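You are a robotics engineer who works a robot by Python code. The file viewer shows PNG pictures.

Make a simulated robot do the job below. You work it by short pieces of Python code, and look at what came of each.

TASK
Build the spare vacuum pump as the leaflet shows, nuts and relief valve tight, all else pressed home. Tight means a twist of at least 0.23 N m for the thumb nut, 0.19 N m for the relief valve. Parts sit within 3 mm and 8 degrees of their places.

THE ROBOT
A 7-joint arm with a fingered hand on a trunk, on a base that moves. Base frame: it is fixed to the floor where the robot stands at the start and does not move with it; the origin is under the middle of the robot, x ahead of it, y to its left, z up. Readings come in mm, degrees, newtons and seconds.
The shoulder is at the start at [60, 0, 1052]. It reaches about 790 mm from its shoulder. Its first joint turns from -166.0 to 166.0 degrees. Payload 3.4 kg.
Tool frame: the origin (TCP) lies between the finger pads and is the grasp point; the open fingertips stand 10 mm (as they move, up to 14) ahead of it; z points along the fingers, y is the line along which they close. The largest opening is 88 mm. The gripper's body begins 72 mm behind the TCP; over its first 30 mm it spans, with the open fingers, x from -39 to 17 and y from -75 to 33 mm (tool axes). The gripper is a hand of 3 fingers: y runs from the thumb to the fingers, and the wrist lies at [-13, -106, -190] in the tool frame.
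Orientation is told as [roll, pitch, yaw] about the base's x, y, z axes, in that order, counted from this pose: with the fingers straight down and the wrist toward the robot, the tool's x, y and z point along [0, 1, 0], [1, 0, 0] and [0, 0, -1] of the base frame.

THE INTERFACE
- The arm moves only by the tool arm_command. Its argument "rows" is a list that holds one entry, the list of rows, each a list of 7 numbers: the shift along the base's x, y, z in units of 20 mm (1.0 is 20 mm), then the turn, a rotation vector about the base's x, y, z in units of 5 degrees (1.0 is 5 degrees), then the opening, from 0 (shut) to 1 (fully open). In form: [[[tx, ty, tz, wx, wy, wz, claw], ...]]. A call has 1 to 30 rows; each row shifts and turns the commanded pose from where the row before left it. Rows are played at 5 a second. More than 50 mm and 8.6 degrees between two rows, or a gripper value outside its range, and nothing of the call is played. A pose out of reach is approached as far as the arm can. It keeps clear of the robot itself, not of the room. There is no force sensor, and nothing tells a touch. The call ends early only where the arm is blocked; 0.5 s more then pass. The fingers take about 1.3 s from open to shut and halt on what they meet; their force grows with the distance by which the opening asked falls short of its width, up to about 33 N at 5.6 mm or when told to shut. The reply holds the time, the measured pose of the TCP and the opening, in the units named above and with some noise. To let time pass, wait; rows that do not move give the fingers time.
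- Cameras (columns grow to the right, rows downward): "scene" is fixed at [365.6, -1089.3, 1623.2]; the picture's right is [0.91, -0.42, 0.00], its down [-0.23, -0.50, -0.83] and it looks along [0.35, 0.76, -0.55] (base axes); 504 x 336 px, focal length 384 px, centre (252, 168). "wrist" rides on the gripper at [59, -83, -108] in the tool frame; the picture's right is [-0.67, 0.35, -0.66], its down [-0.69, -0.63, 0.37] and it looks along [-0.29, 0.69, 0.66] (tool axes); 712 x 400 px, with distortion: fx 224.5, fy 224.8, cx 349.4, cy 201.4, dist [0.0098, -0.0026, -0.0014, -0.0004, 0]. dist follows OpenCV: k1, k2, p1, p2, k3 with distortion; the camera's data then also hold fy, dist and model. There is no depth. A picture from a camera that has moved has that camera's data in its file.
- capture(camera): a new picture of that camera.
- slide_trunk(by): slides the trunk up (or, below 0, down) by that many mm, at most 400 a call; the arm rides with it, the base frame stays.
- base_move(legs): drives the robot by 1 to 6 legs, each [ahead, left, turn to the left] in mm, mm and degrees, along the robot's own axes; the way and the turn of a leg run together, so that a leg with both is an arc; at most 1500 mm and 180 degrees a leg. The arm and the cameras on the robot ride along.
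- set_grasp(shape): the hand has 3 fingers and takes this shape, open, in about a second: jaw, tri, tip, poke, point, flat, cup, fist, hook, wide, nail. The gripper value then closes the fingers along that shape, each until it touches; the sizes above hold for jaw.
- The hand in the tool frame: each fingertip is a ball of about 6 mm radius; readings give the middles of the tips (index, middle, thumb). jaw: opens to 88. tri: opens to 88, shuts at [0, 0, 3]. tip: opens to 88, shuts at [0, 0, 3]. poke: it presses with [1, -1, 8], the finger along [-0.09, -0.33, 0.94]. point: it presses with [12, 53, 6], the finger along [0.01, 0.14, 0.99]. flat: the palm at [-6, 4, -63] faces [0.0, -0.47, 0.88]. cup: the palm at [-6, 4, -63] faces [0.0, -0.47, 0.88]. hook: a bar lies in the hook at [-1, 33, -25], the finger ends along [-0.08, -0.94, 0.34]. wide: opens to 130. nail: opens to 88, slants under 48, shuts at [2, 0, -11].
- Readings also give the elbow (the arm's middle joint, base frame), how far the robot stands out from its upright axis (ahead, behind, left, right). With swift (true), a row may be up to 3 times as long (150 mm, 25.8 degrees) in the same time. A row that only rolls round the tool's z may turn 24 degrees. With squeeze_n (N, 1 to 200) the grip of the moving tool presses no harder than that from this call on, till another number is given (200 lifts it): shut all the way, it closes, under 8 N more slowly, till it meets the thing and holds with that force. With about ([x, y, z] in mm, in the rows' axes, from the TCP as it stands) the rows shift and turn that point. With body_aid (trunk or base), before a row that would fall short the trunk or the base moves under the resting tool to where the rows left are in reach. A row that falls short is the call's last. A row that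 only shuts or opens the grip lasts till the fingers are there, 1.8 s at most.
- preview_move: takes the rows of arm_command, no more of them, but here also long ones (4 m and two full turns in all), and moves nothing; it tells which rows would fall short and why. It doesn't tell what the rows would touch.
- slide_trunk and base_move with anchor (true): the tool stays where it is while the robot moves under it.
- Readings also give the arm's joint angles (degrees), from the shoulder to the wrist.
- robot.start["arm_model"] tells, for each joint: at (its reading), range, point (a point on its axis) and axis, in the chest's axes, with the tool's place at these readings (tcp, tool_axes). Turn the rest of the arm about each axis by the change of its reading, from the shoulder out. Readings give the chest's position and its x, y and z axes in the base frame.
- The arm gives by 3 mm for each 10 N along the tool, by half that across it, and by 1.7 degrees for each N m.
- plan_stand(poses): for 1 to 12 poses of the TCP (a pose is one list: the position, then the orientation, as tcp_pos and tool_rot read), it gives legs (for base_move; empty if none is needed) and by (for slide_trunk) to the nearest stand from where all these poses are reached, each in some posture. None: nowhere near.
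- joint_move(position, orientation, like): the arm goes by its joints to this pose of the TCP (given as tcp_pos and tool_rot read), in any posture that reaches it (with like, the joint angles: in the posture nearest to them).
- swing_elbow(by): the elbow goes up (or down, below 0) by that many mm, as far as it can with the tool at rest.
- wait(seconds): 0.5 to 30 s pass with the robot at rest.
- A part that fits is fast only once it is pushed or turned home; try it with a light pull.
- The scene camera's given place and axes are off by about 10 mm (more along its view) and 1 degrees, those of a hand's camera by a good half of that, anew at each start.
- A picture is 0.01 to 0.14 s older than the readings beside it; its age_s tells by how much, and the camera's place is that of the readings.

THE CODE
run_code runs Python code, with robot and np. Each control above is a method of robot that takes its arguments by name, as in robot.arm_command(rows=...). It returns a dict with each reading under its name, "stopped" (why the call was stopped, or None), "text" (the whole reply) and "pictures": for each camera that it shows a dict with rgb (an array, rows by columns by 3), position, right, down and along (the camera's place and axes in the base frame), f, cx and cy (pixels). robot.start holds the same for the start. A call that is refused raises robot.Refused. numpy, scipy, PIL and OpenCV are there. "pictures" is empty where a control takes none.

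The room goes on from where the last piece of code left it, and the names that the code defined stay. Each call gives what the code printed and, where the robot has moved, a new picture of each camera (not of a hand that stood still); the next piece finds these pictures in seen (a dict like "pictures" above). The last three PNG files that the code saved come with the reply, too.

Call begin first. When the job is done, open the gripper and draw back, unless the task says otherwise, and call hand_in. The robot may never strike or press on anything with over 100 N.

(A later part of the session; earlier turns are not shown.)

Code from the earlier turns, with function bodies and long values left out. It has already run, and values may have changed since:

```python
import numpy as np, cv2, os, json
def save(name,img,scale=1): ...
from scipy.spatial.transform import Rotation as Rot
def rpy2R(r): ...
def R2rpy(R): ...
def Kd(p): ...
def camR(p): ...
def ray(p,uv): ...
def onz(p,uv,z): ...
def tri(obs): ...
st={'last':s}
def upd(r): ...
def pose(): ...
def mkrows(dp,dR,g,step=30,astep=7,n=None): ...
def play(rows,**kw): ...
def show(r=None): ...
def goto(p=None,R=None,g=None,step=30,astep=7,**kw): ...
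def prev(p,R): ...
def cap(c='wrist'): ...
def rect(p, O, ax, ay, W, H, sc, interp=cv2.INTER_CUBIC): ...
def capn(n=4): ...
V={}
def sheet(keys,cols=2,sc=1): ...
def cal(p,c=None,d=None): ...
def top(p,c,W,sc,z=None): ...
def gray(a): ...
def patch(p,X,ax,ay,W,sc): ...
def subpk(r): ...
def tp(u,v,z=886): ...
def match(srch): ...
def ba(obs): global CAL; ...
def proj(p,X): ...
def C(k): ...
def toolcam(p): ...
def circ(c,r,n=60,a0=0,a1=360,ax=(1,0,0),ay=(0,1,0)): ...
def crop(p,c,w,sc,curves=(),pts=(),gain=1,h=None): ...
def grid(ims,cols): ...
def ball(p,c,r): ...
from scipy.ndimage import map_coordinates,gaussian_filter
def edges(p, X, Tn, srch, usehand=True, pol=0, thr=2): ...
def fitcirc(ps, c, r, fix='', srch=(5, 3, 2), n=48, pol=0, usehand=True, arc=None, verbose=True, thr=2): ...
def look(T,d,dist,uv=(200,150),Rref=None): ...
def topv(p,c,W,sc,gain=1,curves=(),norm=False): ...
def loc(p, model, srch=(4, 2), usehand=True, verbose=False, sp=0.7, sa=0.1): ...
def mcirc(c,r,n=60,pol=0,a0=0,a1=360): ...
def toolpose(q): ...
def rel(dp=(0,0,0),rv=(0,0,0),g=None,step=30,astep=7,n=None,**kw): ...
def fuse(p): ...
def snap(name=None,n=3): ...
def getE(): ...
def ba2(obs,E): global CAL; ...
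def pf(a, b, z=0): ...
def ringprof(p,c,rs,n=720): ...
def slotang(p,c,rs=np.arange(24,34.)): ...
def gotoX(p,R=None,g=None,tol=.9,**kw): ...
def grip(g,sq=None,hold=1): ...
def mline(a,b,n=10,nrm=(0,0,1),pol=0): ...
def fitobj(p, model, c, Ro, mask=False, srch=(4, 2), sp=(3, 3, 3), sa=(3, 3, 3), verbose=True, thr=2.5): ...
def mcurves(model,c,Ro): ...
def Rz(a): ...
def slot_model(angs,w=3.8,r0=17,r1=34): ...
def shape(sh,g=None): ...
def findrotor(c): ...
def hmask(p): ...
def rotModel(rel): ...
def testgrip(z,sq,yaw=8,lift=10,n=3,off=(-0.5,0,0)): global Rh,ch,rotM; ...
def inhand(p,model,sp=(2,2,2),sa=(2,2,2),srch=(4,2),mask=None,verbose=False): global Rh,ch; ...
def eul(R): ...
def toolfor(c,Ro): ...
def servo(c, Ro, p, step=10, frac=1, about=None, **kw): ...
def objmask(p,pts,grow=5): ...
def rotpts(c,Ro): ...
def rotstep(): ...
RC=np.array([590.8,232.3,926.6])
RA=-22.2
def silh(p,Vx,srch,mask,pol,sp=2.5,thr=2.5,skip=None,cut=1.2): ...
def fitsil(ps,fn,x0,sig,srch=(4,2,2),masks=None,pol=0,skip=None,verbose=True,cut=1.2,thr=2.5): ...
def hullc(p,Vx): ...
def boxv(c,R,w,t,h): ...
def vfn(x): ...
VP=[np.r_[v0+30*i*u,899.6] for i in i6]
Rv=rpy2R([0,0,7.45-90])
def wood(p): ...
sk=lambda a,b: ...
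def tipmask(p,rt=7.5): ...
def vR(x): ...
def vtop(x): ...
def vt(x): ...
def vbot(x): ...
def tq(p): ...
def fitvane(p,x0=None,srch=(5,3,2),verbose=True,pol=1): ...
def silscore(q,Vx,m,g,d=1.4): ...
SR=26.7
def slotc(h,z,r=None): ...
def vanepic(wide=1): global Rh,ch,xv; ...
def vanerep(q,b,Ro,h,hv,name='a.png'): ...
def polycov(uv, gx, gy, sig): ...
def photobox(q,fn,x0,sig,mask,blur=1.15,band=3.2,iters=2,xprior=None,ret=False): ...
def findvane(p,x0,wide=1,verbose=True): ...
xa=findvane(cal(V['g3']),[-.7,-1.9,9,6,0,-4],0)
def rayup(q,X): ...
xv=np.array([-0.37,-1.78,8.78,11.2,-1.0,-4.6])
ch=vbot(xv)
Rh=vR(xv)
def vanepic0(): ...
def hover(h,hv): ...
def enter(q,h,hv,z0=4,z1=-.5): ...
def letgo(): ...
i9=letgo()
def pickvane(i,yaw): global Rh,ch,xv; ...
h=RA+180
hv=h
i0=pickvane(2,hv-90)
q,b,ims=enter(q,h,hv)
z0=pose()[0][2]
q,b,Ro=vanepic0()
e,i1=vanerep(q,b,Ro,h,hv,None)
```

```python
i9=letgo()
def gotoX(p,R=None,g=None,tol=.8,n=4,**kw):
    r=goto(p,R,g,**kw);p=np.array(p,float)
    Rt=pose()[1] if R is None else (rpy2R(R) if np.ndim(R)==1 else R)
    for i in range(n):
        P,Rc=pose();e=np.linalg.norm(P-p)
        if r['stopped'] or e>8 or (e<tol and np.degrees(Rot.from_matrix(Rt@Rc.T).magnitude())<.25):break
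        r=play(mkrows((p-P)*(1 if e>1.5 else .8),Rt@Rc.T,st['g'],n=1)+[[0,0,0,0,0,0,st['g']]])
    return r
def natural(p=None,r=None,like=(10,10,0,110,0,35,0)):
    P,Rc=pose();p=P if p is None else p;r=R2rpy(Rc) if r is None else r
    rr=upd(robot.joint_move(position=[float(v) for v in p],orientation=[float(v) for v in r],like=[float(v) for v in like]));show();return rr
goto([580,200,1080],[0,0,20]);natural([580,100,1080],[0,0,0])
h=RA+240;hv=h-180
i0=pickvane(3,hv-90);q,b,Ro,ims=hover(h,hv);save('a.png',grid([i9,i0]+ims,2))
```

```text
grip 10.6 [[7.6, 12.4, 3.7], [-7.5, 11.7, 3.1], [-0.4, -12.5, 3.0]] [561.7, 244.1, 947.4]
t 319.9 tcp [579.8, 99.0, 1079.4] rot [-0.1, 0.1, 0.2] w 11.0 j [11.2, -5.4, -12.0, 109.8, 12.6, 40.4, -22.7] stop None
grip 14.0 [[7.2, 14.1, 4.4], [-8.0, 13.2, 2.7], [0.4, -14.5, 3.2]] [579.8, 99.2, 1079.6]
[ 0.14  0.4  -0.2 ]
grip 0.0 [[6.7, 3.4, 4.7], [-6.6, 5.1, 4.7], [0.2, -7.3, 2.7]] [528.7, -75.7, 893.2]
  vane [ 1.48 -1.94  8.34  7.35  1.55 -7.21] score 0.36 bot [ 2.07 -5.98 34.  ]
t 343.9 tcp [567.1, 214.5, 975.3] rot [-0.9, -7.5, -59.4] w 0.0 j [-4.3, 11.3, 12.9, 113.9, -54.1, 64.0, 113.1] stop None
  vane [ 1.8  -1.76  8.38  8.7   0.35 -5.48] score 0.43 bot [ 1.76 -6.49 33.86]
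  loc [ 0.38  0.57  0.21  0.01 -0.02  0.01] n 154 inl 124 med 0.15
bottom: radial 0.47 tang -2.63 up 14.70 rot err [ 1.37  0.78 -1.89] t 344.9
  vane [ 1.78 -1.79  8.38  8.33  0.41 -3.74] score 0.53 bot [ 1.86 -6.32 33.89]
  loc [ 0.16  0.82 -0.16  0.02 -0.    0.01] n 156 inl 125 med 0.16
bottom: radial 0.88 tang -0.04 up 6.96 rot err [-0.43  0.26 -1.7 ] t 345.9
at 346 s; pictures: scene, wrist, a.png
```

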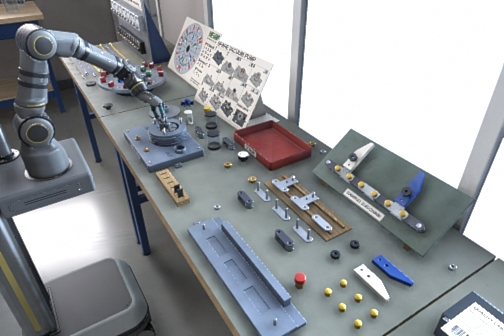

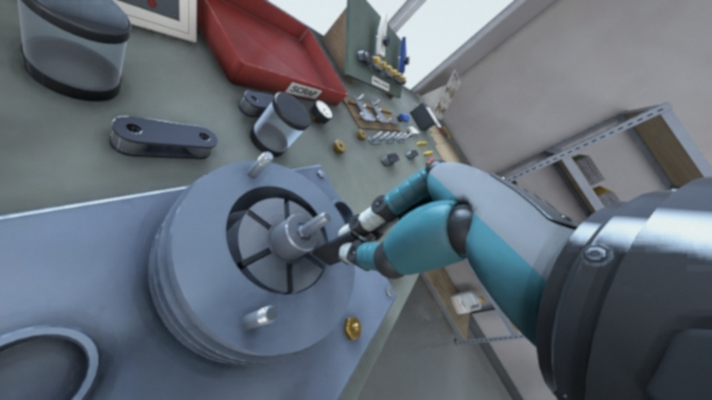

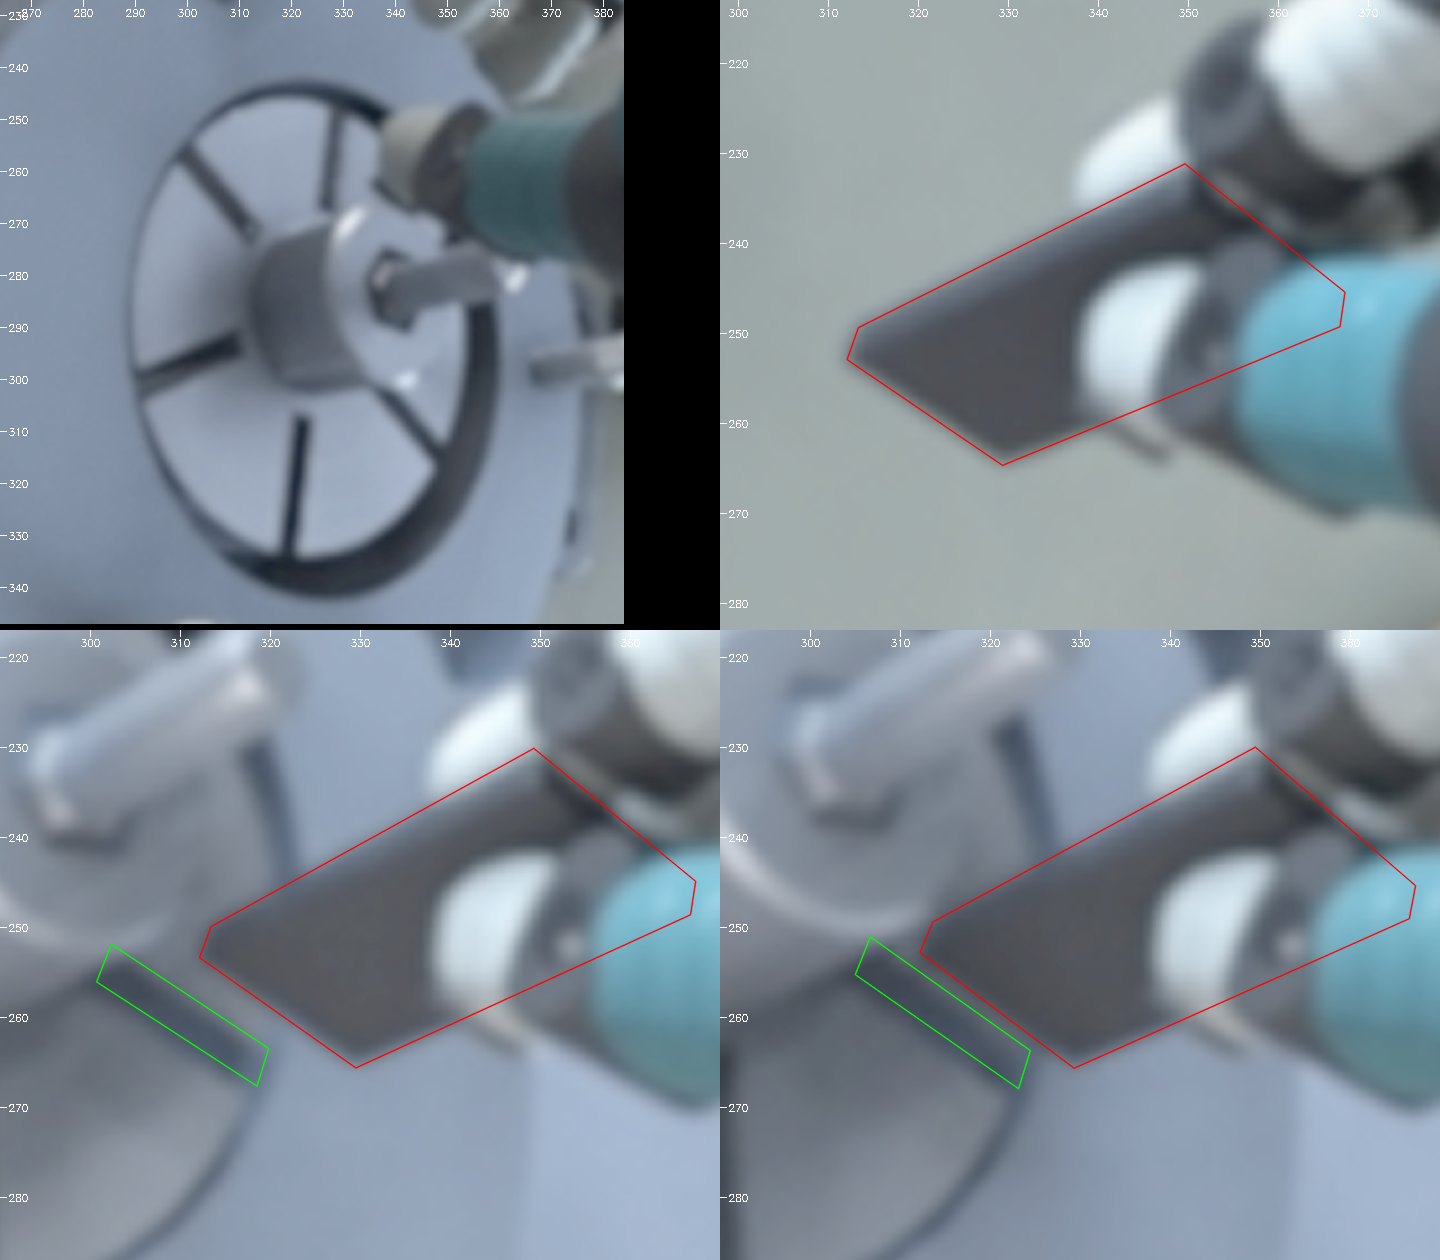

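```python
xv[5]=-4.6;ch=vbot(xv);Rh=vR(xv)
def insert(q,h,hv):
    q,b,ims=enter(q,h,hv,z0=3)
    z0=pose()[0][2];rel([0,0,-8],step=2);show();print(z0,st['last']['fingertips'])
    q,b,Ro=vanepic0();e,i1=vanerep(q,b,Ro,h,hv,None);save('a.png',grid(ims+[i1],2))
insert(q,h,hv)
```

```text
bottom: radial -1.35 tang -0.90 up 3.55 rot err [-0.04  0.04  0.19] t 346.8
bottom: radial -0.35 tang -0.00 up 2.38 rot err [-0.06 -0.19  0.3 ] t 348.2
bottom: radial -0.14 tang 0.28 up 0.06 rot err [-0.27 -0.33  0.23] t 349.2
[[8.1, 3.5, 4.2], [-6.6, 5.1, 4.7], [-0.1, -7.4, 3.2]]
t 350.3 tcp [568.4, 214.3, 952.5] rot [0.2, -8.6, -56.6] w 0.0 j [-0.5, 12.8, 16.8, 117.7, -59.9, 59.7, 118.1] stop None
960.7 [[8.1, 3.6, 3.8], [-6.6, 5.1, 4.7], [-0.1, -7.4, 3.2]]
bottom: radial -0.15 tang -0.49 up -7.87 rot err [-0.26 -0.27  0.24] t 350.3
at 350 s; pictures: scene, wrist, a.png
```

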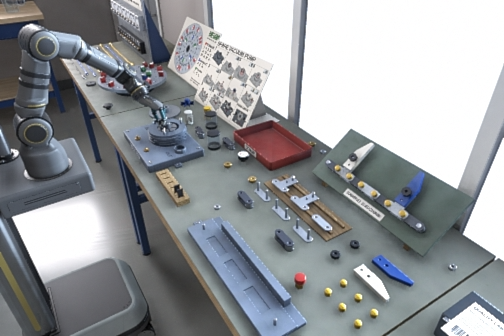

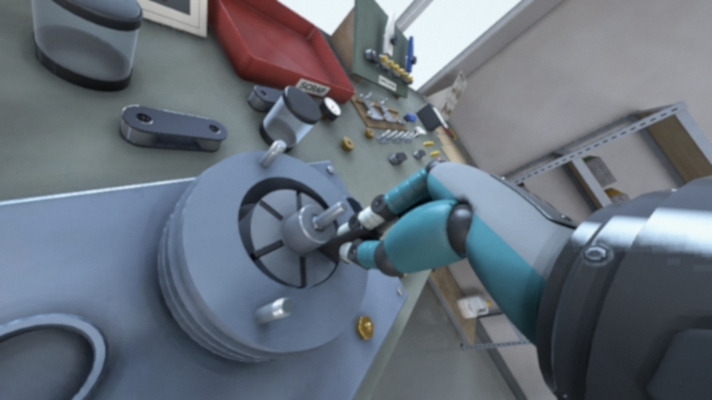

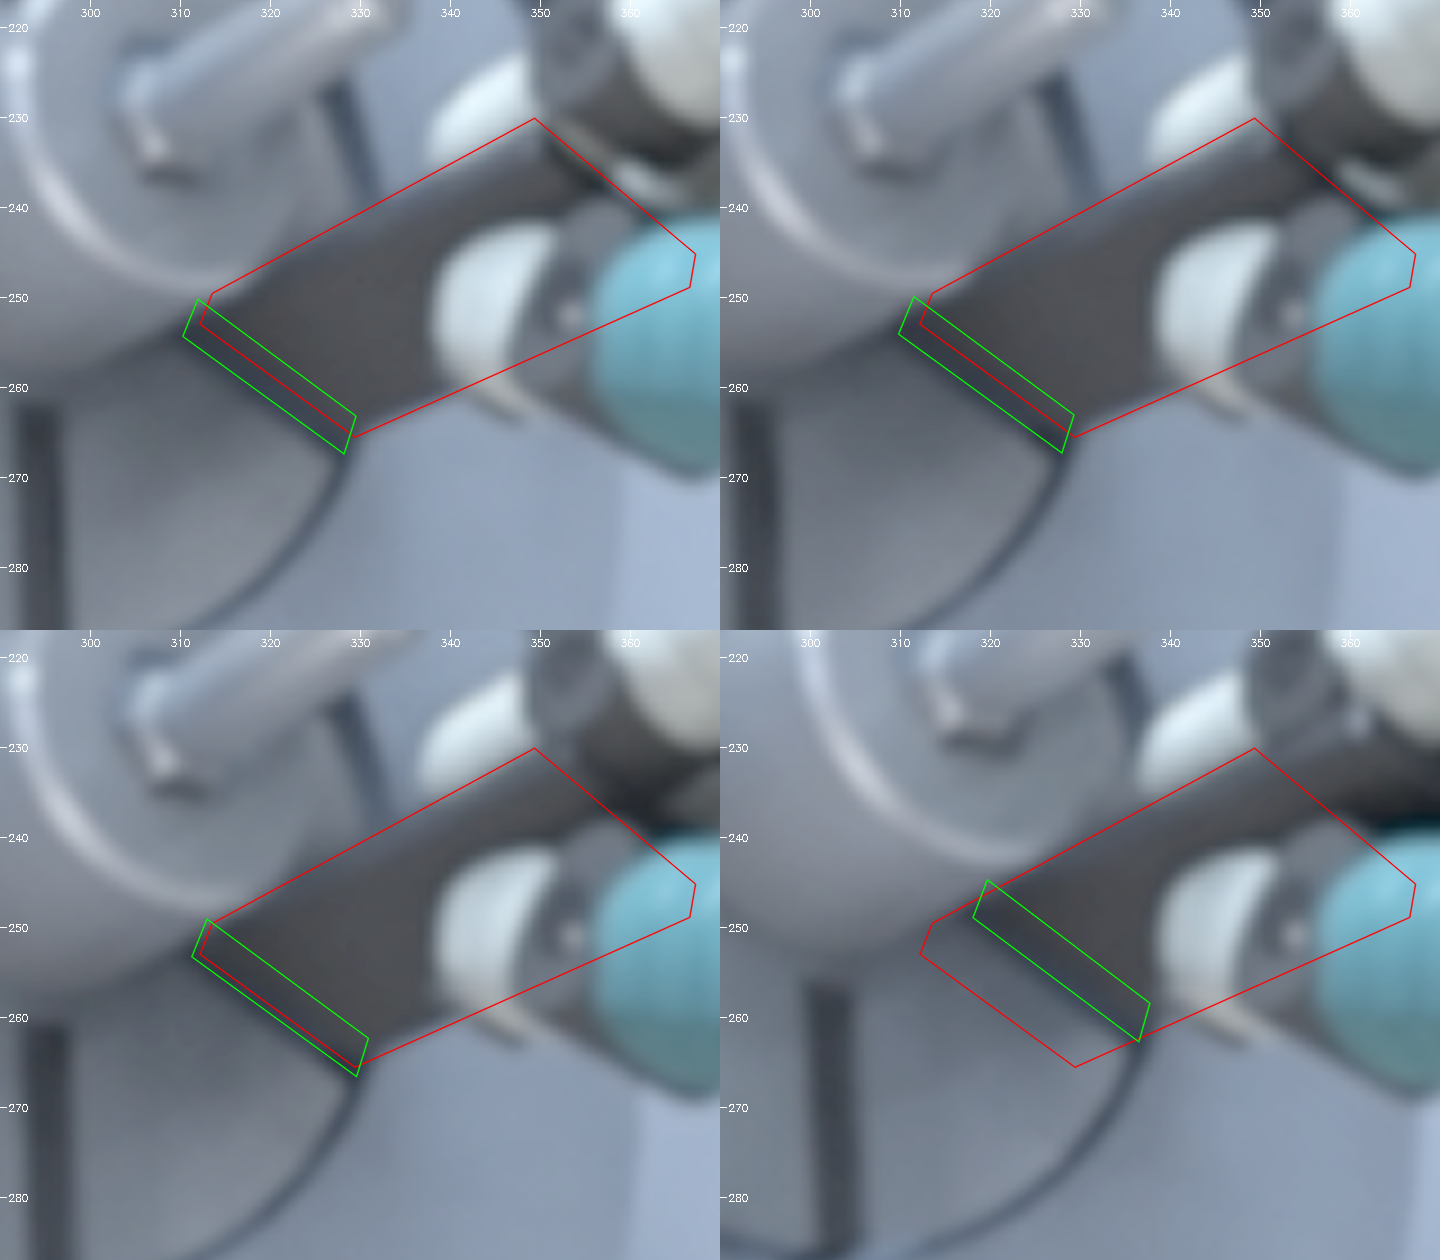

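```python
rel([0,0,22],step=5);p=snap('g5',4)
# bench height and rotor length from earlier pictures
ps=[C(k) for k in['c1','c2','c3','d3','d1','r1']]
print('rotor foot');fitcirc(ps,[492.7,468.2,854],36,fix='xyr',arc='near',srch=(4,2))
for k,o in enumerate([[('v1',(308,122))]]):pass
for L in(39.6,41,42.5,44):
    VH=L
    x,sc=photobox(tq(V['g3']),vt,xa,[1,.3,.5,5,4,5],tipmask(V['g3'],8.5));print(L,x,round(sc,3),vbot(x))
VH=42
xs=[findvane(p,[1.8,-1.8,z,8.3,.4,-4.6],1) for z in(17,21,25)]
q=tq(p);save('a.png',crop(q,(348,245),90,10,[hullc(q,vt(x)) for x in xs],gain=1.6,h=70))
```

```text
rotor foot
  circle [492.7  468.2  849.22  36.  ] n 268 med 0.41
39.6 [-0.5  -1.95  9.01  6.94 -0.06 -3.97] 0.317 [-0.66 -5.64 33.37]
41 [-0.59 -1.89  9.18  5.4  -1.04 -3.32] 0.324 [-1.26 -4.87 34.68]
42.5 [-0.68 -1.84  9.35  3.9  -2.   -2.67] 0.34 [-1.89 -4.06 36.05]
44 [-0.77 -1.79  9.53  2.54 -2.85 -2.11] 0.35 [-2.51 -3.28 37.39]
  vane [ 1.77 -1.5  18.03  3.72  3.65 -7.45] score 0.73 bot [ 3.19 -3.15 26.87]
  vane [ 2.31 -2.05 20.54  6.92  5.37 -9.3 ] score 0.83 bot [ 4.1  -4.78 24.21]
  vane [  2.61  -1.94  24.73   0.84   0.59 -12.28] score 0.99 bot [ 2.76 -2.21 20.26]
at 352 s; pictures: scene, wrist, a.png
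```

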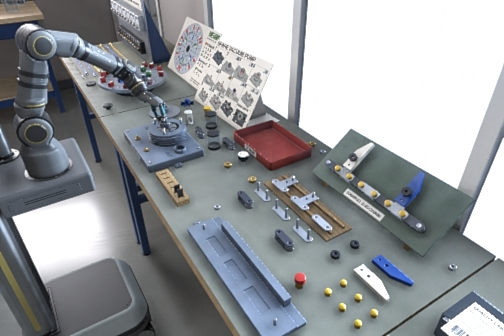

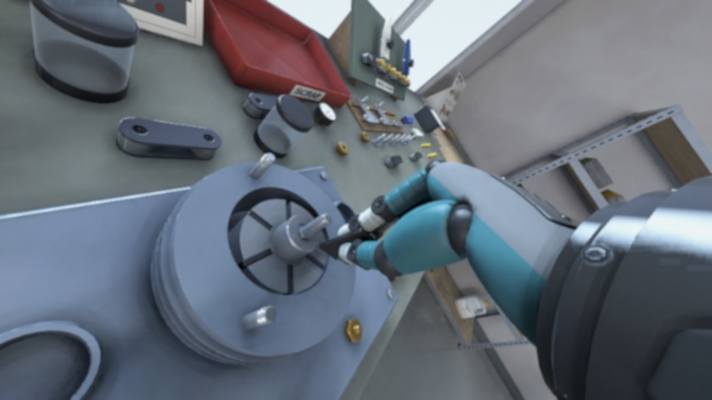

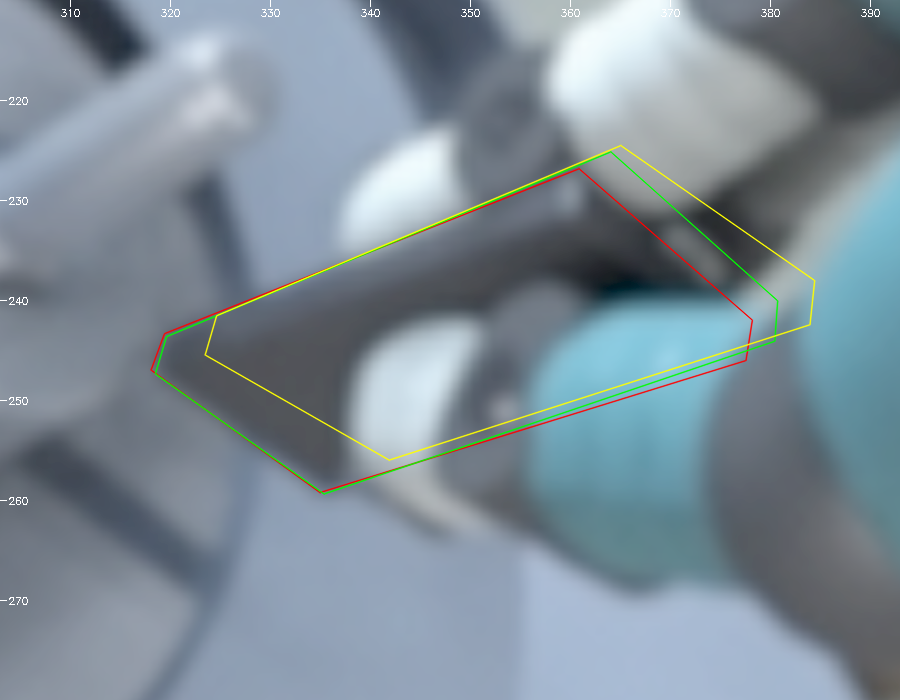

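```python
xv=xs[0].copy();ch=vbot(xv);Rh=vR(xv)
def creep(q,h,hv,deep=-3):
    S=slotc(h,RC[2]);A=Rz(h);ims=[]
    servo(S+[0,0,5.]+1.5*rayup(q,S)*[1,1,0],Rz(hv),q,step=3);lag=0;zp=None;dz=0
    for k in range(22):
        q,b,Ro=vanepic0();upv=b[2]-S[2]
        if zp is not None:lag=max(0,lag*.8+(b[2]-zp-dz))
        ry=rayup(q,S)*[1,1,0];e=A.T@(b-S-ry*np.clip(upv,0,1.5))
        print('  r %.2f t %.2f up %.2f lag %.1f'%(e[0],e[1],upv,lag))
        if upv<deep:break
        if lag>2.5:print('blocked');return False,q,b
        good=abs(e[1])<.35 and abs(e[0])<.8
        dz=-min(1.6,max(1.,upv-2)) if (good or upv>3.5 or upv<-1.5) else 0
        d=A@[-e[0]*.7,-e[1]*.8,0]+[0,0,dz]+ry*(np.clip(upv+dz,0,1.5)-np.clip(upv,0,1.5));zp=b[2]
        play([[*(d/20),0,0,0,st['g']],[0,0,0,0,0,0,st['g']]])
    return upv<deep,q,b
def insert(q,h,hv,more=8):
    ok,q,b=creep(q,h,hv);P,Rr=toolpose(q);e,i0=vanerep(q,b,Rr@Rh,h,hv,None);ims=[i0]
    if ok:
        z0=pose()[0][2];rel([0,0,-more],step=2);show();print(z0,st['last']['fingertips'])
        q,b,Ro=vanepic0();e,i1=vanerep(q,b,Ro,h,hv,None);ims.append(i1)
    save('a.png',grid(ims,2))
q,b,Ro=vanepic0();servo(slotc(h,RC[2]+11),Rz(hv),q,step=4);q,b,Ro=vanepic(.5);vanerep(q,b,Ro,h,hv,'b.png')
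insert(q,h,hv,5)
```

```text
vane [ 1.9  -1.71 18.53  4.03  4.49 -8.09] score 0.71 bot [ 3.61 -3.48 26.34]
  loc [-0.15 -0.02 -1.05  0.02  0.01 -0.  ] n 155 inl 127 med 0.15
bottom: radial 0.27 tang -0.94 up 11.71 rot err [ 0.44 -0.67  0.75] t 353.0
  r -0.13 t 0.14 up 4.18 lag 0.0
  r 0.26 t -0.15 up 3.07 lag 0.5
  r -0.01 t 0.03 up 1.69 lag 0.1
  r 0.01 t 0.48 up 1.53 lag 0.9
  r 0.02 t 0.30 up 1.35 lag 0.5
  r -0.37 t -0.07 up 0.22 lag 0.3
  r 0.24 t -0.64 up -1.17 lag 0.0
  r 0.50 t -0.14 up -0.76 lag 0.4
  r -0.42 t -0.10 up -2.08 lag 0.0
  r -0.27 t 0.27 up -2.33 lag 0.8
  r 0.41 t -0.04 up -3.30 lag 0.6
bottom: radial 0.41 tang -0.04 up -3.30 rot err [ 0.15 -0.34  0.08] t 359.8
t 360.8 tcp [567.0, 213.0, 945.3] rot [-4.1, -4.2, -60.0] w 0.0 j [0.2, 16.5, 16.3, 112.3, -53.3, 63.5, 112.4] stop None
950.4 [[8.1, 3.3, 3.7], [-6.6, 5.1, 4.7], [-0.6, -8.1, 3.5]]
bottom: radial 0.90 tang -0.28 up -8.55 rot err [ 0.1  -0.18  0.14] t 360.8
at 361 s; pictures: scene, wrist, b.png, a.png
```

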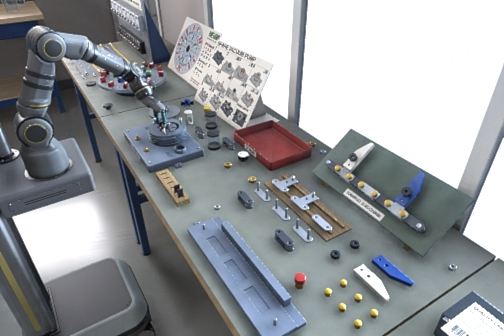

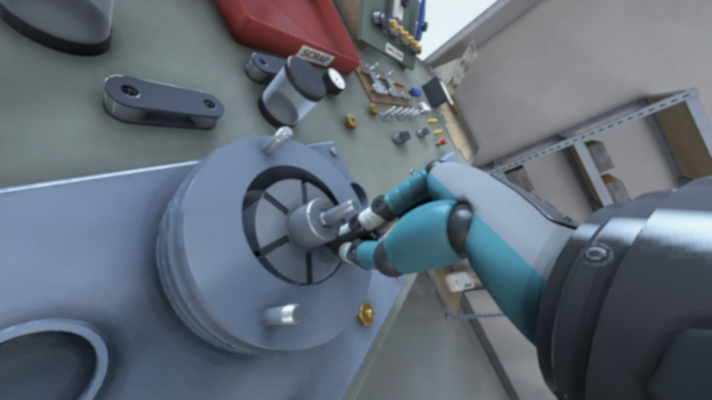

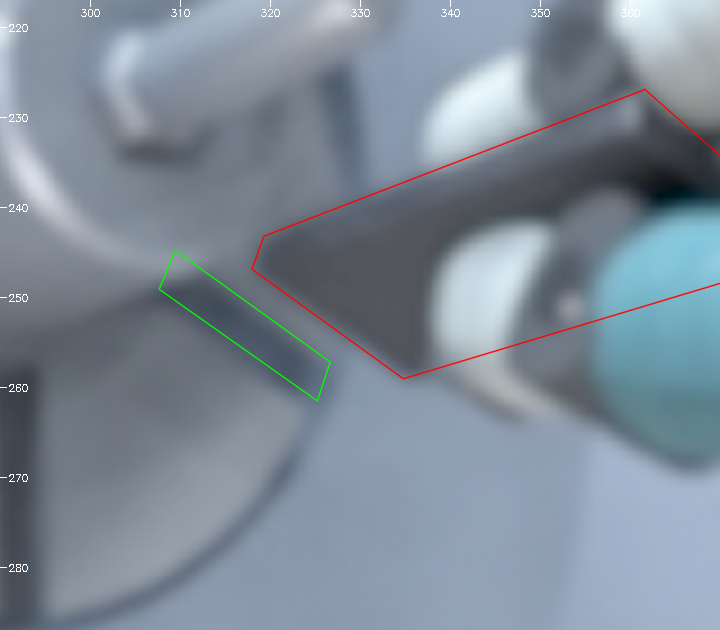

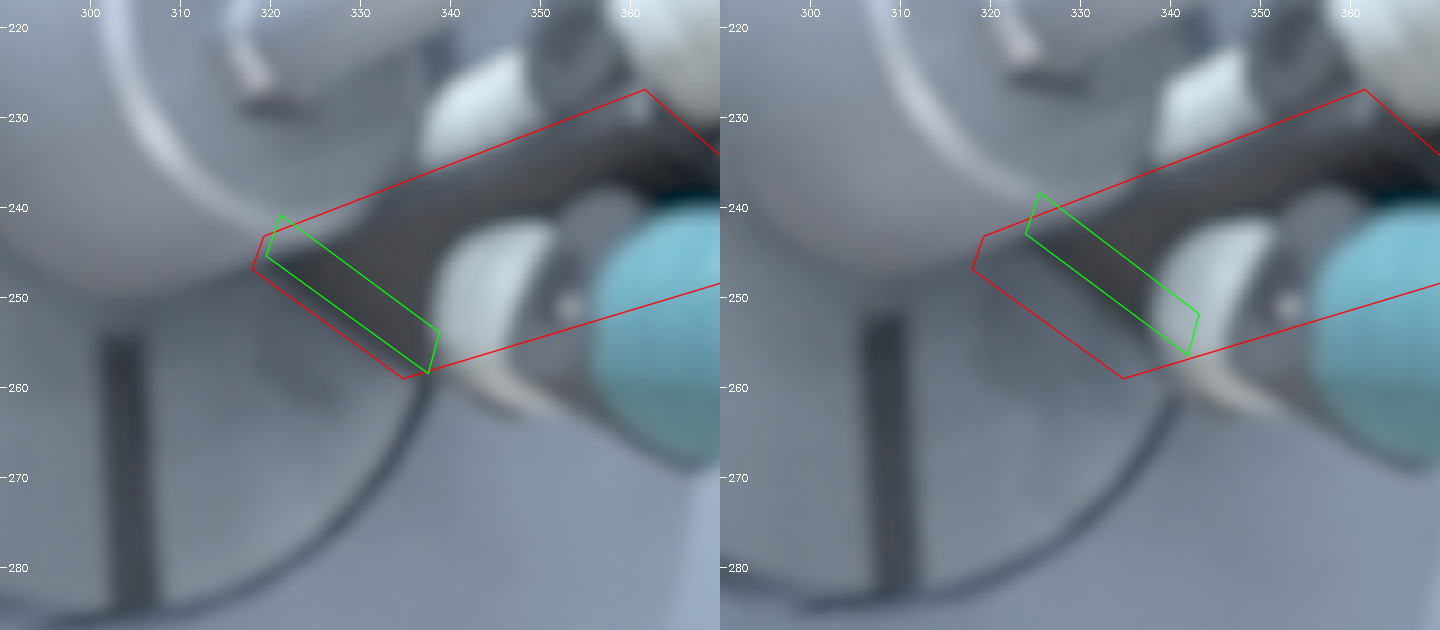

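```python
rel([0,0,-3],step=2);i9=letgo()
def hover(h,hv):
    pt,Rn=toolfor(slotc(h,990),Rz(hv));goto(pose()[0]+[0,0,76]);goto(pt,Rn)
    pt,Rn=toolfor(slotc(h,944),Rz(hv));show(goto(pt,Rn,step=12));upd(robot.wait(seconds=1))
    q,b,Ro=vanepic();e,i1=vanerep(q,b,Ro,h,hv,None)
    servo(slotc(h,RC[2]+11.5),Rz(hv),q,step=4)
    q,b,Ro=vanepic(.5);e,i2=vanerep(q,b,Ro,h,hv,None)
    return q,b,Ro,[i1,i2]
h=RA+300;hv=h-180
i0=pickvane(4,hv-90);q,b,Ro,ims=hover(h,hv);save('a.png',grid([i9,i0]+ims,2))
```

```text
grip 10.9 [[7.0, 11.6, 3.9], [-7.4, 11.4, 3.5], [-0.4, -13.6, 3.0]] [568.3, 212.0, 942.1]
grip 11.8 [[6.6, 13.0, 4.4], [-6.8, 13.4, 3.2], [-0.4, -13.5, 3.0]] [568.6, 214.3, 1004.3]
[ 0.45 -0.35  0.4 ]
grip 0.0 [[6.5, 5.1, 3.9], [-6.6, 6.6, 2.7], [-0.9, -7.1, 2.2]] [534.7, -104.3, 894.6]
  vane [-0.82 -1.74  8.26  5.48 -1.57 -3.25] score 0.18 bot [-1.83 -4.94 36.58]
t 385.4 tcp [596.4, 206.5, 980.8] rot [1.3, -5.3, 4.4] w 0.0 j [100.2, -4.7, 91.3, 125.2, 33.9, 14.8, -33.1] stop None
  vane [-0.83 -1.51  7.87  5.61 -2.43 -2.63] score 0.37 bot [-2.35 -4.81 36.94]
  loc [-0.31 -0.49 -0.22 -0.02  0.03 -0.01] n 144 inl 120 med 0.14
bottom: radial 1.98 tang 0.09 up 16.81 rot err [ 0.33  1.22 -0.77] t 386.4
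  vane [-1.05 -1.37  7.71  5.5  -2.36 -2.89] score 0.44 bot [-2.54 -4.62 37.1 ]
  loc [ 0.2  -0.23 -0.24 -0.01  0.01 -0.  ] n 138 inl 118 med 0.15
bottom: radial 0.05 tang 0.33 up 10.43 rot err [-0.12 -0.36  0.32] t 387.7
at 388 s; pictures: scene, wrist, a.png
```

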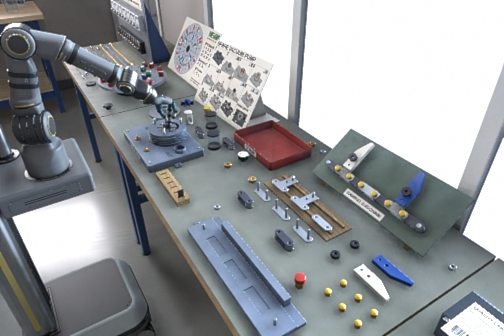

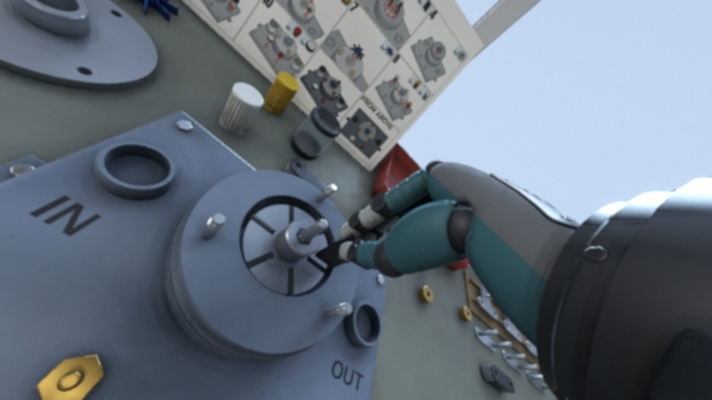

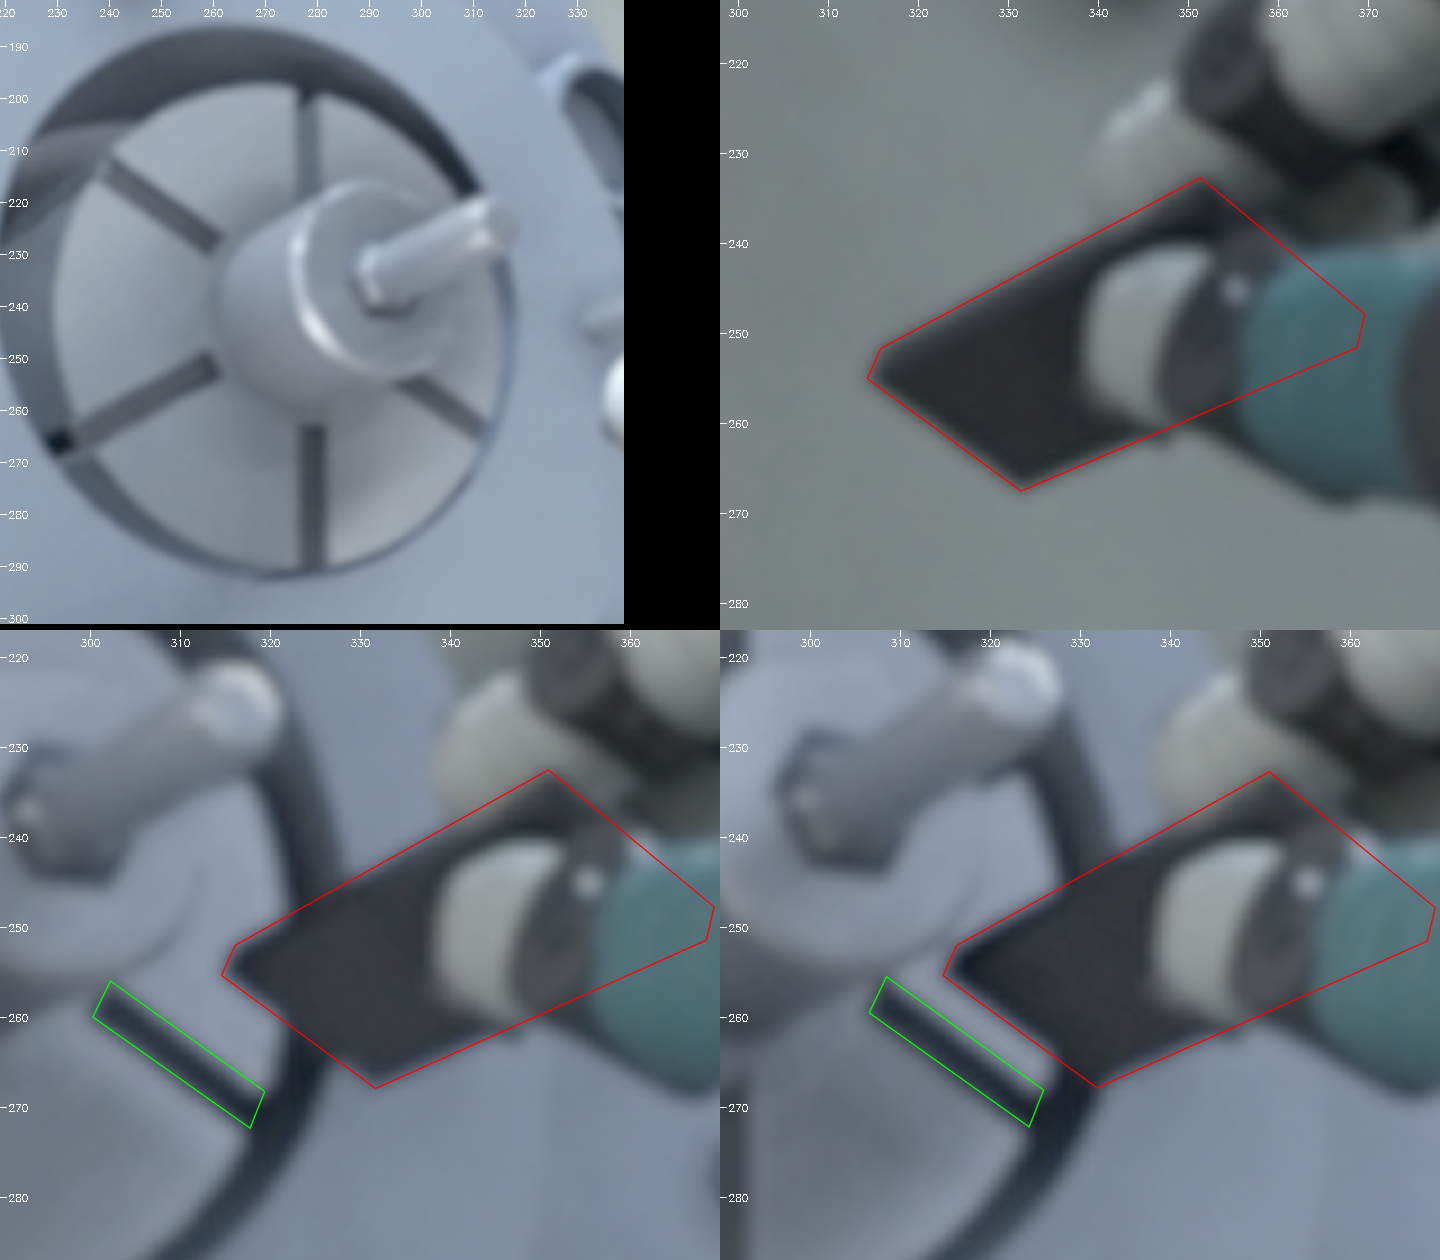

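```python
def slotoff(q,h):
    ts=np.arange(-4.5,4.51,.1);A=Rz(h);X=RC+np.array([[[r,t,0] for t in ts] for r in np.arange(21,34.)])@A.T;uv=proj(q,X)
    f=map_coordinates(gray(q['rgb']),[uv[...,1],uv[...,0]],order=1).mean(0);i=f[15:-15].argmin()+15
    hl=(f[:i].max()+f[i])/2;hr=(f[i:].max()+f[i])/2
    a=i
    while f[a]<hl:a-=1
    c=i
    while f[c]<hr:c+=1
    print('slot edges',ts[a].round(2),ts[c].round(2));return (ts[a]+ts[c])/2
TO=slotoff(q,h)
def slotc(h,z,r=None):return np.r_[RC[:2]+(Rz(h)@[r or SR,TO,0])[:2],z]
insert(q,h,hv,10)
```

```text
slot edges -2.6 1.5
  r 0.29 t 0.69 up 4.76 lag 0.0
  r 0.62 t -0.21 up 3.52 lag 0.4
  r -0.20 t 0.43 up 1.21 lag 0.0
  r -0.14 t -0.63 up 0.91 lag 0.0
  r 0.09 t 0.10 up 1.74 lag 0.8
  r -0.05 t 0.04 up 0.73 lag 0.6
  r 0.44 t -0.54 up -0.41 lag 0.4
  r -0.21 t 0.20 up -0.61 lag 0.1
  r -0.32 t 0.36 up -0.69 lag 1.0
  r -0.08 t -0.48 up -0.95 lag 0.5
  r 0.04 t -0.02 up -1.07 lag 0.3
  r 0.15 t 0.45 up -2.23 lag 0.1
  r -0.32 t 0.06 up -3.23 lag 0.1
bottom: radial -0.32 tang 0.06 up -3.23 rot err [0.13 0.02 0.29] t 395.6
t 397.2 tcp [595.8, 207.7, 950.9] rot [2.5, -5.3, 5.1] w 0.0 j [127.6, -8.1, 117.7, 127.4, 63.1, 13.3, -61.3] stop None
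961.8 [[8.3, 4.3, 3.6], [-7.0, 6.1, 4.3], [0.7, -7.2, 3.7]]
bottom: radial -0.07 tang 0.13 up -13.81 rot err [0.13 0.05 0.31] t 397.2
at 397 s; pictures: scene, wrist, a.png
```

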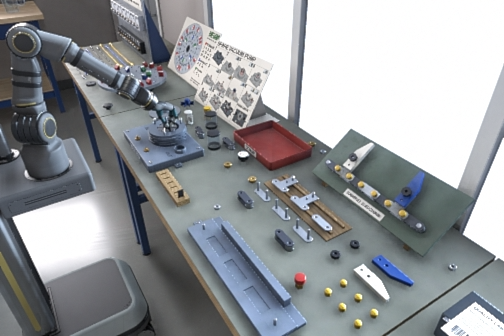

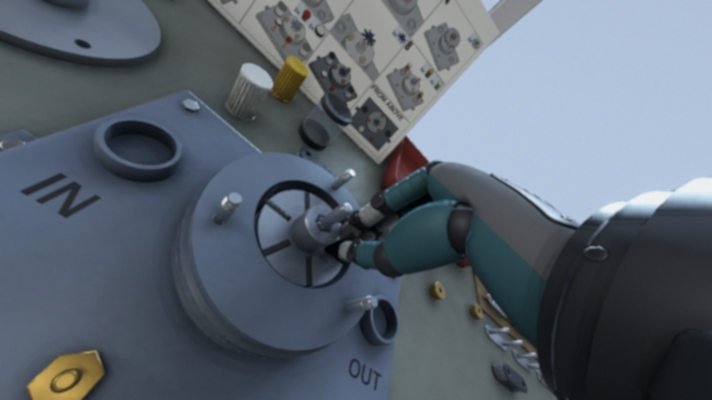

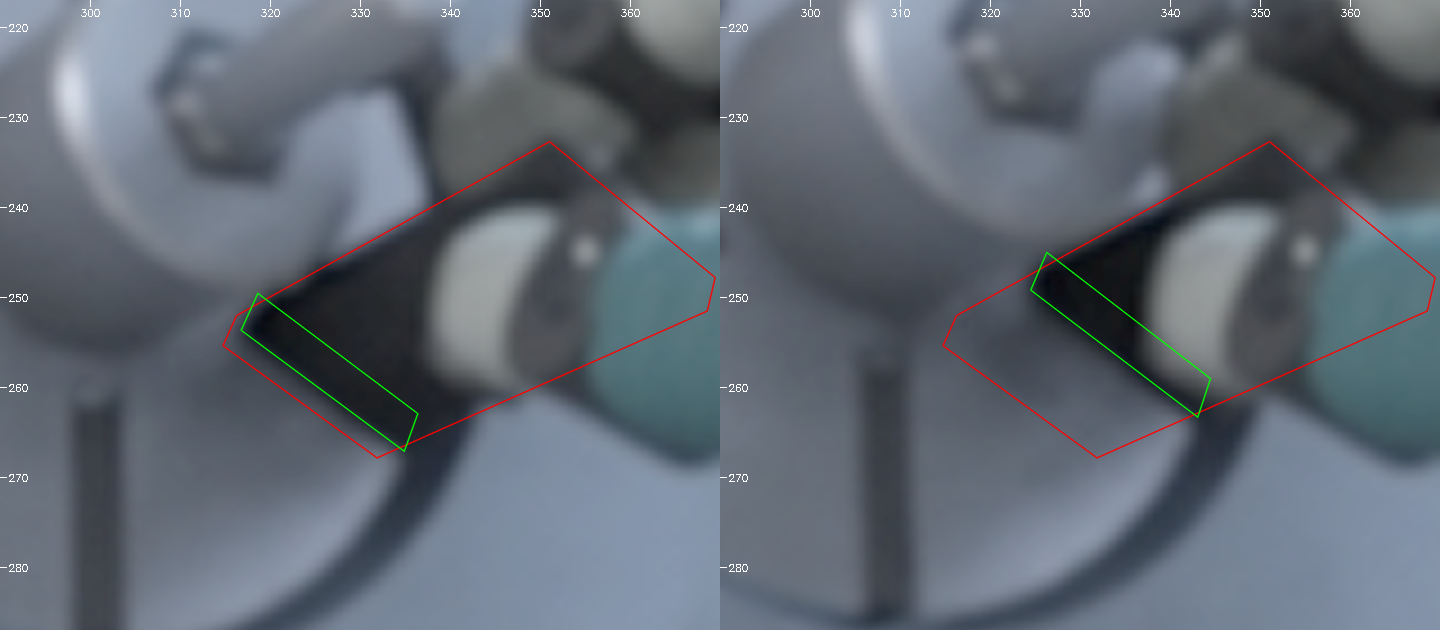

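```python
rel([0,0,-2],step=2);i9=letgo();TO=0
goto([590,180,1070],[0,0,5]);natural([580,100,1070],[0,0,0])
h=RA;hv=h+180
i0=pickvane(5,hv-90);q,b,Ro,ims=hover(h,hv);save('a.png',grid([i9,i0]+ims,2));slotoff(q,h)
```

```text
grip 10.4 [[8.2, 12.1, 4.3], [-7.0, 12.0, 3.2], [-0.1, -13.2, 3.5]] [594.6, 206.6, 948.5]
t 404.4 tcp [578.8, 100.0, 1068.6] rot [0.1, -0.1, 0.2] w 10.4 j [4.7, -5.3, -18.3, 111.4, 12.7, 38.4, -23.2] stop None
grip 12.1 [[7.7, 14.1, 4.0], [-8.2, 13.1, 2.4], [0.0, -13.6, 3.1]] [579.2, 100.1, 1068.7]
[ 0.06 -0.9  -1.2 ]
grip 0.1 [[7.5, 4.8, 3.4], [-7.6, 6.2, 2.9], [-0.1, -6.8, 3.7]] [537.4, -134.9, 893.1]
  vane [ 1.23 -1.05  9.56  4.94 -1.99 -4.23] score 0.15 bot [ 0.   -3.79 35.3 ]
t 429.2 tcp [617.9, 222.1, 979.4] rot [2.1, -5.1, 64.0] w 0.1 j [58.1, 32.1, 51.8, 96.2, 19.9, 50.2, -80.6] stop None
  vane [ 1.45 -0.88  9.72  6.73 -0.31 -3.58] score 0.29 bot [ 1.15 -4.65 35.06]
  loc [-0.45 -0.15 -0.19 -0.02  0.02  0.  ] n 142 inl 130 med 0.18
bottom: radial -0.69 tang -1.11 up 17.29 rot err [ 1.56 -1.71 -0.05] t 430.2
  vane [ 1.51 -0.92  9.83  6.75 -0.4  -4.11] score 0.37 bot [ 1.15 -4.69 34.95]
  loc [-0.52 -0.64 -0.37 -0.03  0.01 -0.  ] n 133 inl 126 med 0.16
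bottom: radial 0.78 tang 0.22 up 11.15 rot err [0.21 0.04 0.42] t 431.1
slot edges -3.0 1.5
at 431 s; pictures: scene, wrist, a.png
```

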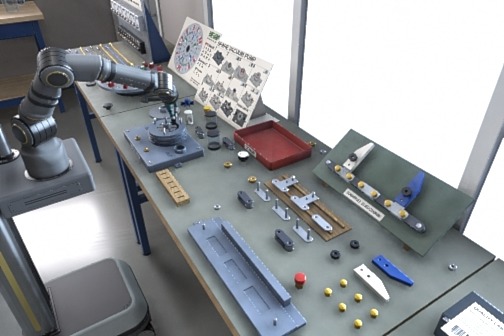

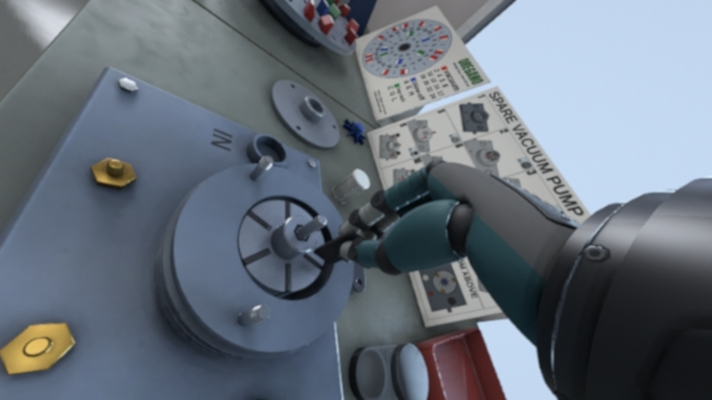

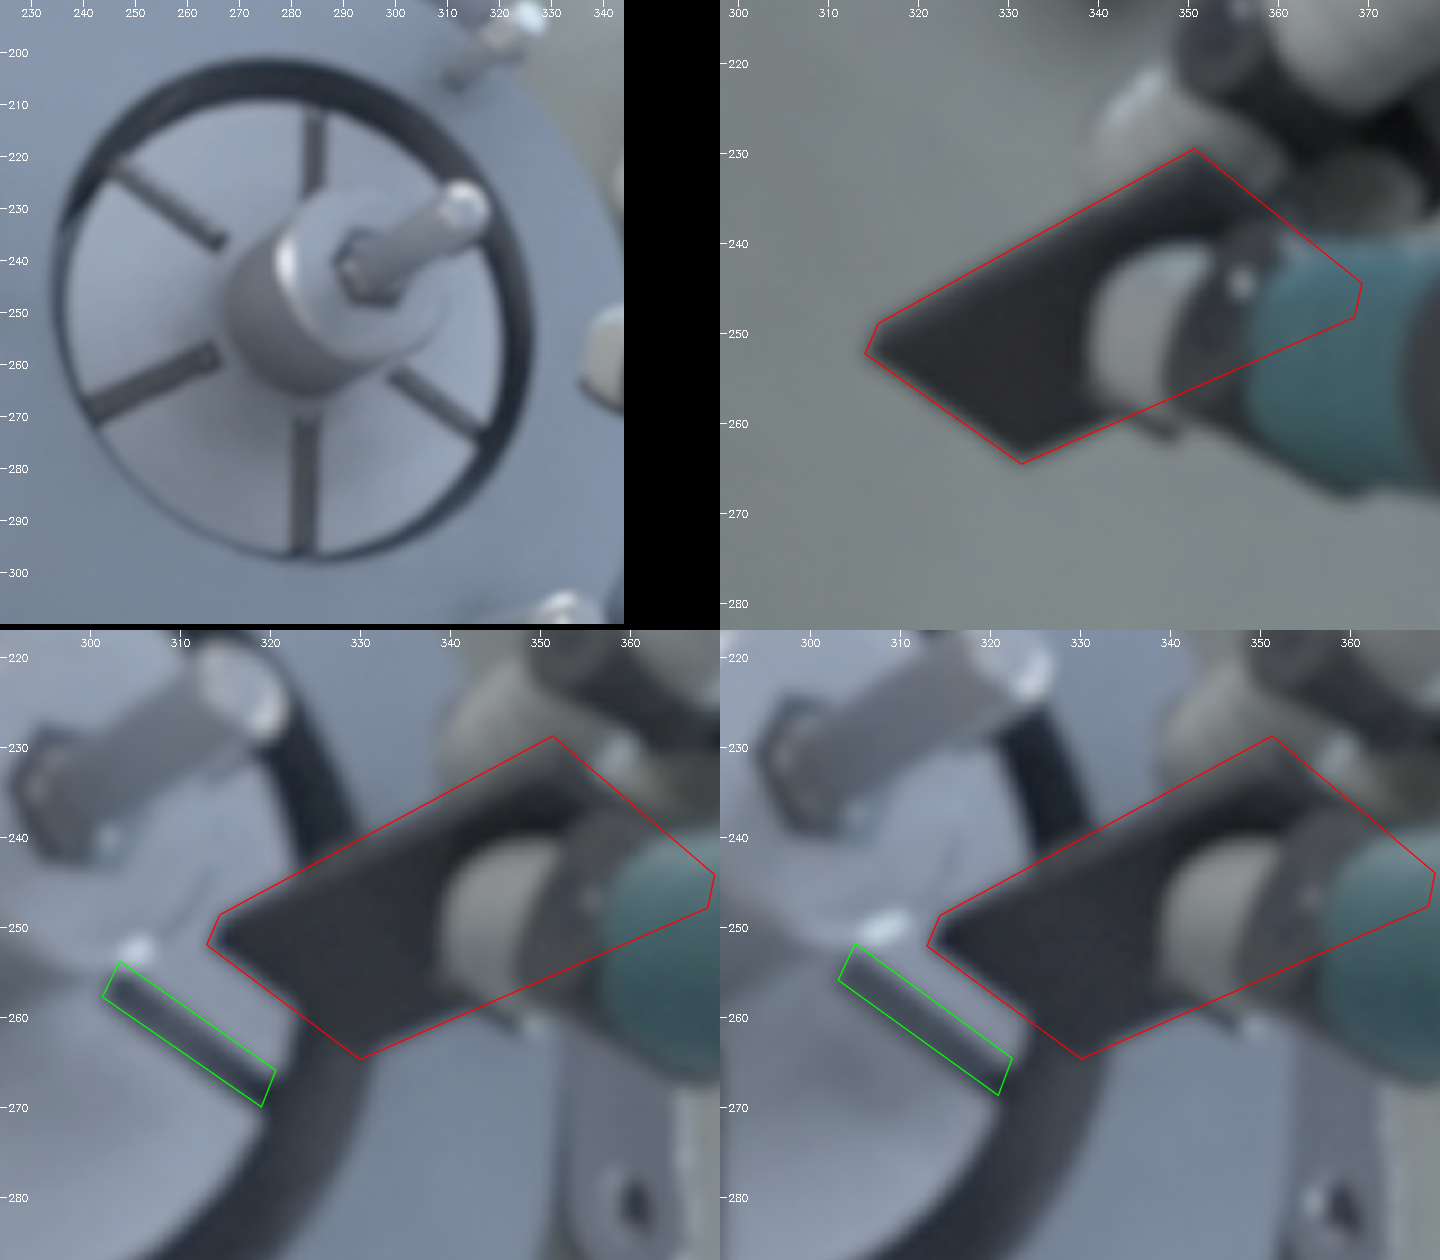

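```python
TO=-.55
insert(q,h,hv,10)
```

```text
r -0.84 t 0.25 up 4.70 lag 0.0
  r 0.28 t 0.14 up 2.58 lag 0.0
  r 0.01 t -0.77 up 2.17 lag 0.6
  r 0.46 t -0.47 up 2.59 lag 0.9
  r 0.36 t 0.44 up 2.50 lag 0.6
  r 0.24 t 0.59 up 2.43 lag 0.4
  r -0.17 t -0.30 up 2.23 lag 0.1
  r -0.37 t 0.53 up 1.48 lag 0.4
  r -0.35 t -0.53 up 1.30 lag 0.1
  r 0.11 t -0.63 up 1.00 lag 0.0
  r 0.16 t -0.01 up 0.95 lag 0.0
  r -0.30 t -0.09 up 0.70 lag 0.8
  r -0.23 t 0.93 up -0.94 lag 0.0
  r -0.45 t 0.75 up -1.14 lag 0.0
  r 0.16 t -0.25 up -0.75 lag 0.4
  r 0.01 t -0.25 up -1.60 lag 0.5
  r 0.60 t -0.33 up -1.94 lag 1.0
  r 0.47 t -0.32 up -3.18 lag 0.6
bottom: radial 0.47 tang -0.32 up -3.18 rot err [ 0.05  0.14 -0.08] t 442.1
t 443.6 tcp [618.6, 222.4, 948.1] rot [0.5, -6.7, 63.6] w 0.1 j [59.5, 35.0, 52.2, 100.5, 21.0, 43.6, -85.7] stop None
958.3 [[7.5, 4.8, 3.4], [-7.4, 5.6, 2.5], [-0.5, -7.6, 2.6]]
bottom: radial 0.35 tang 0.22 up -13.89 rot err [ 0.09  0.11 -0.08] t 443.6
at 444 s; pictures: scene, wrist, a.png
```

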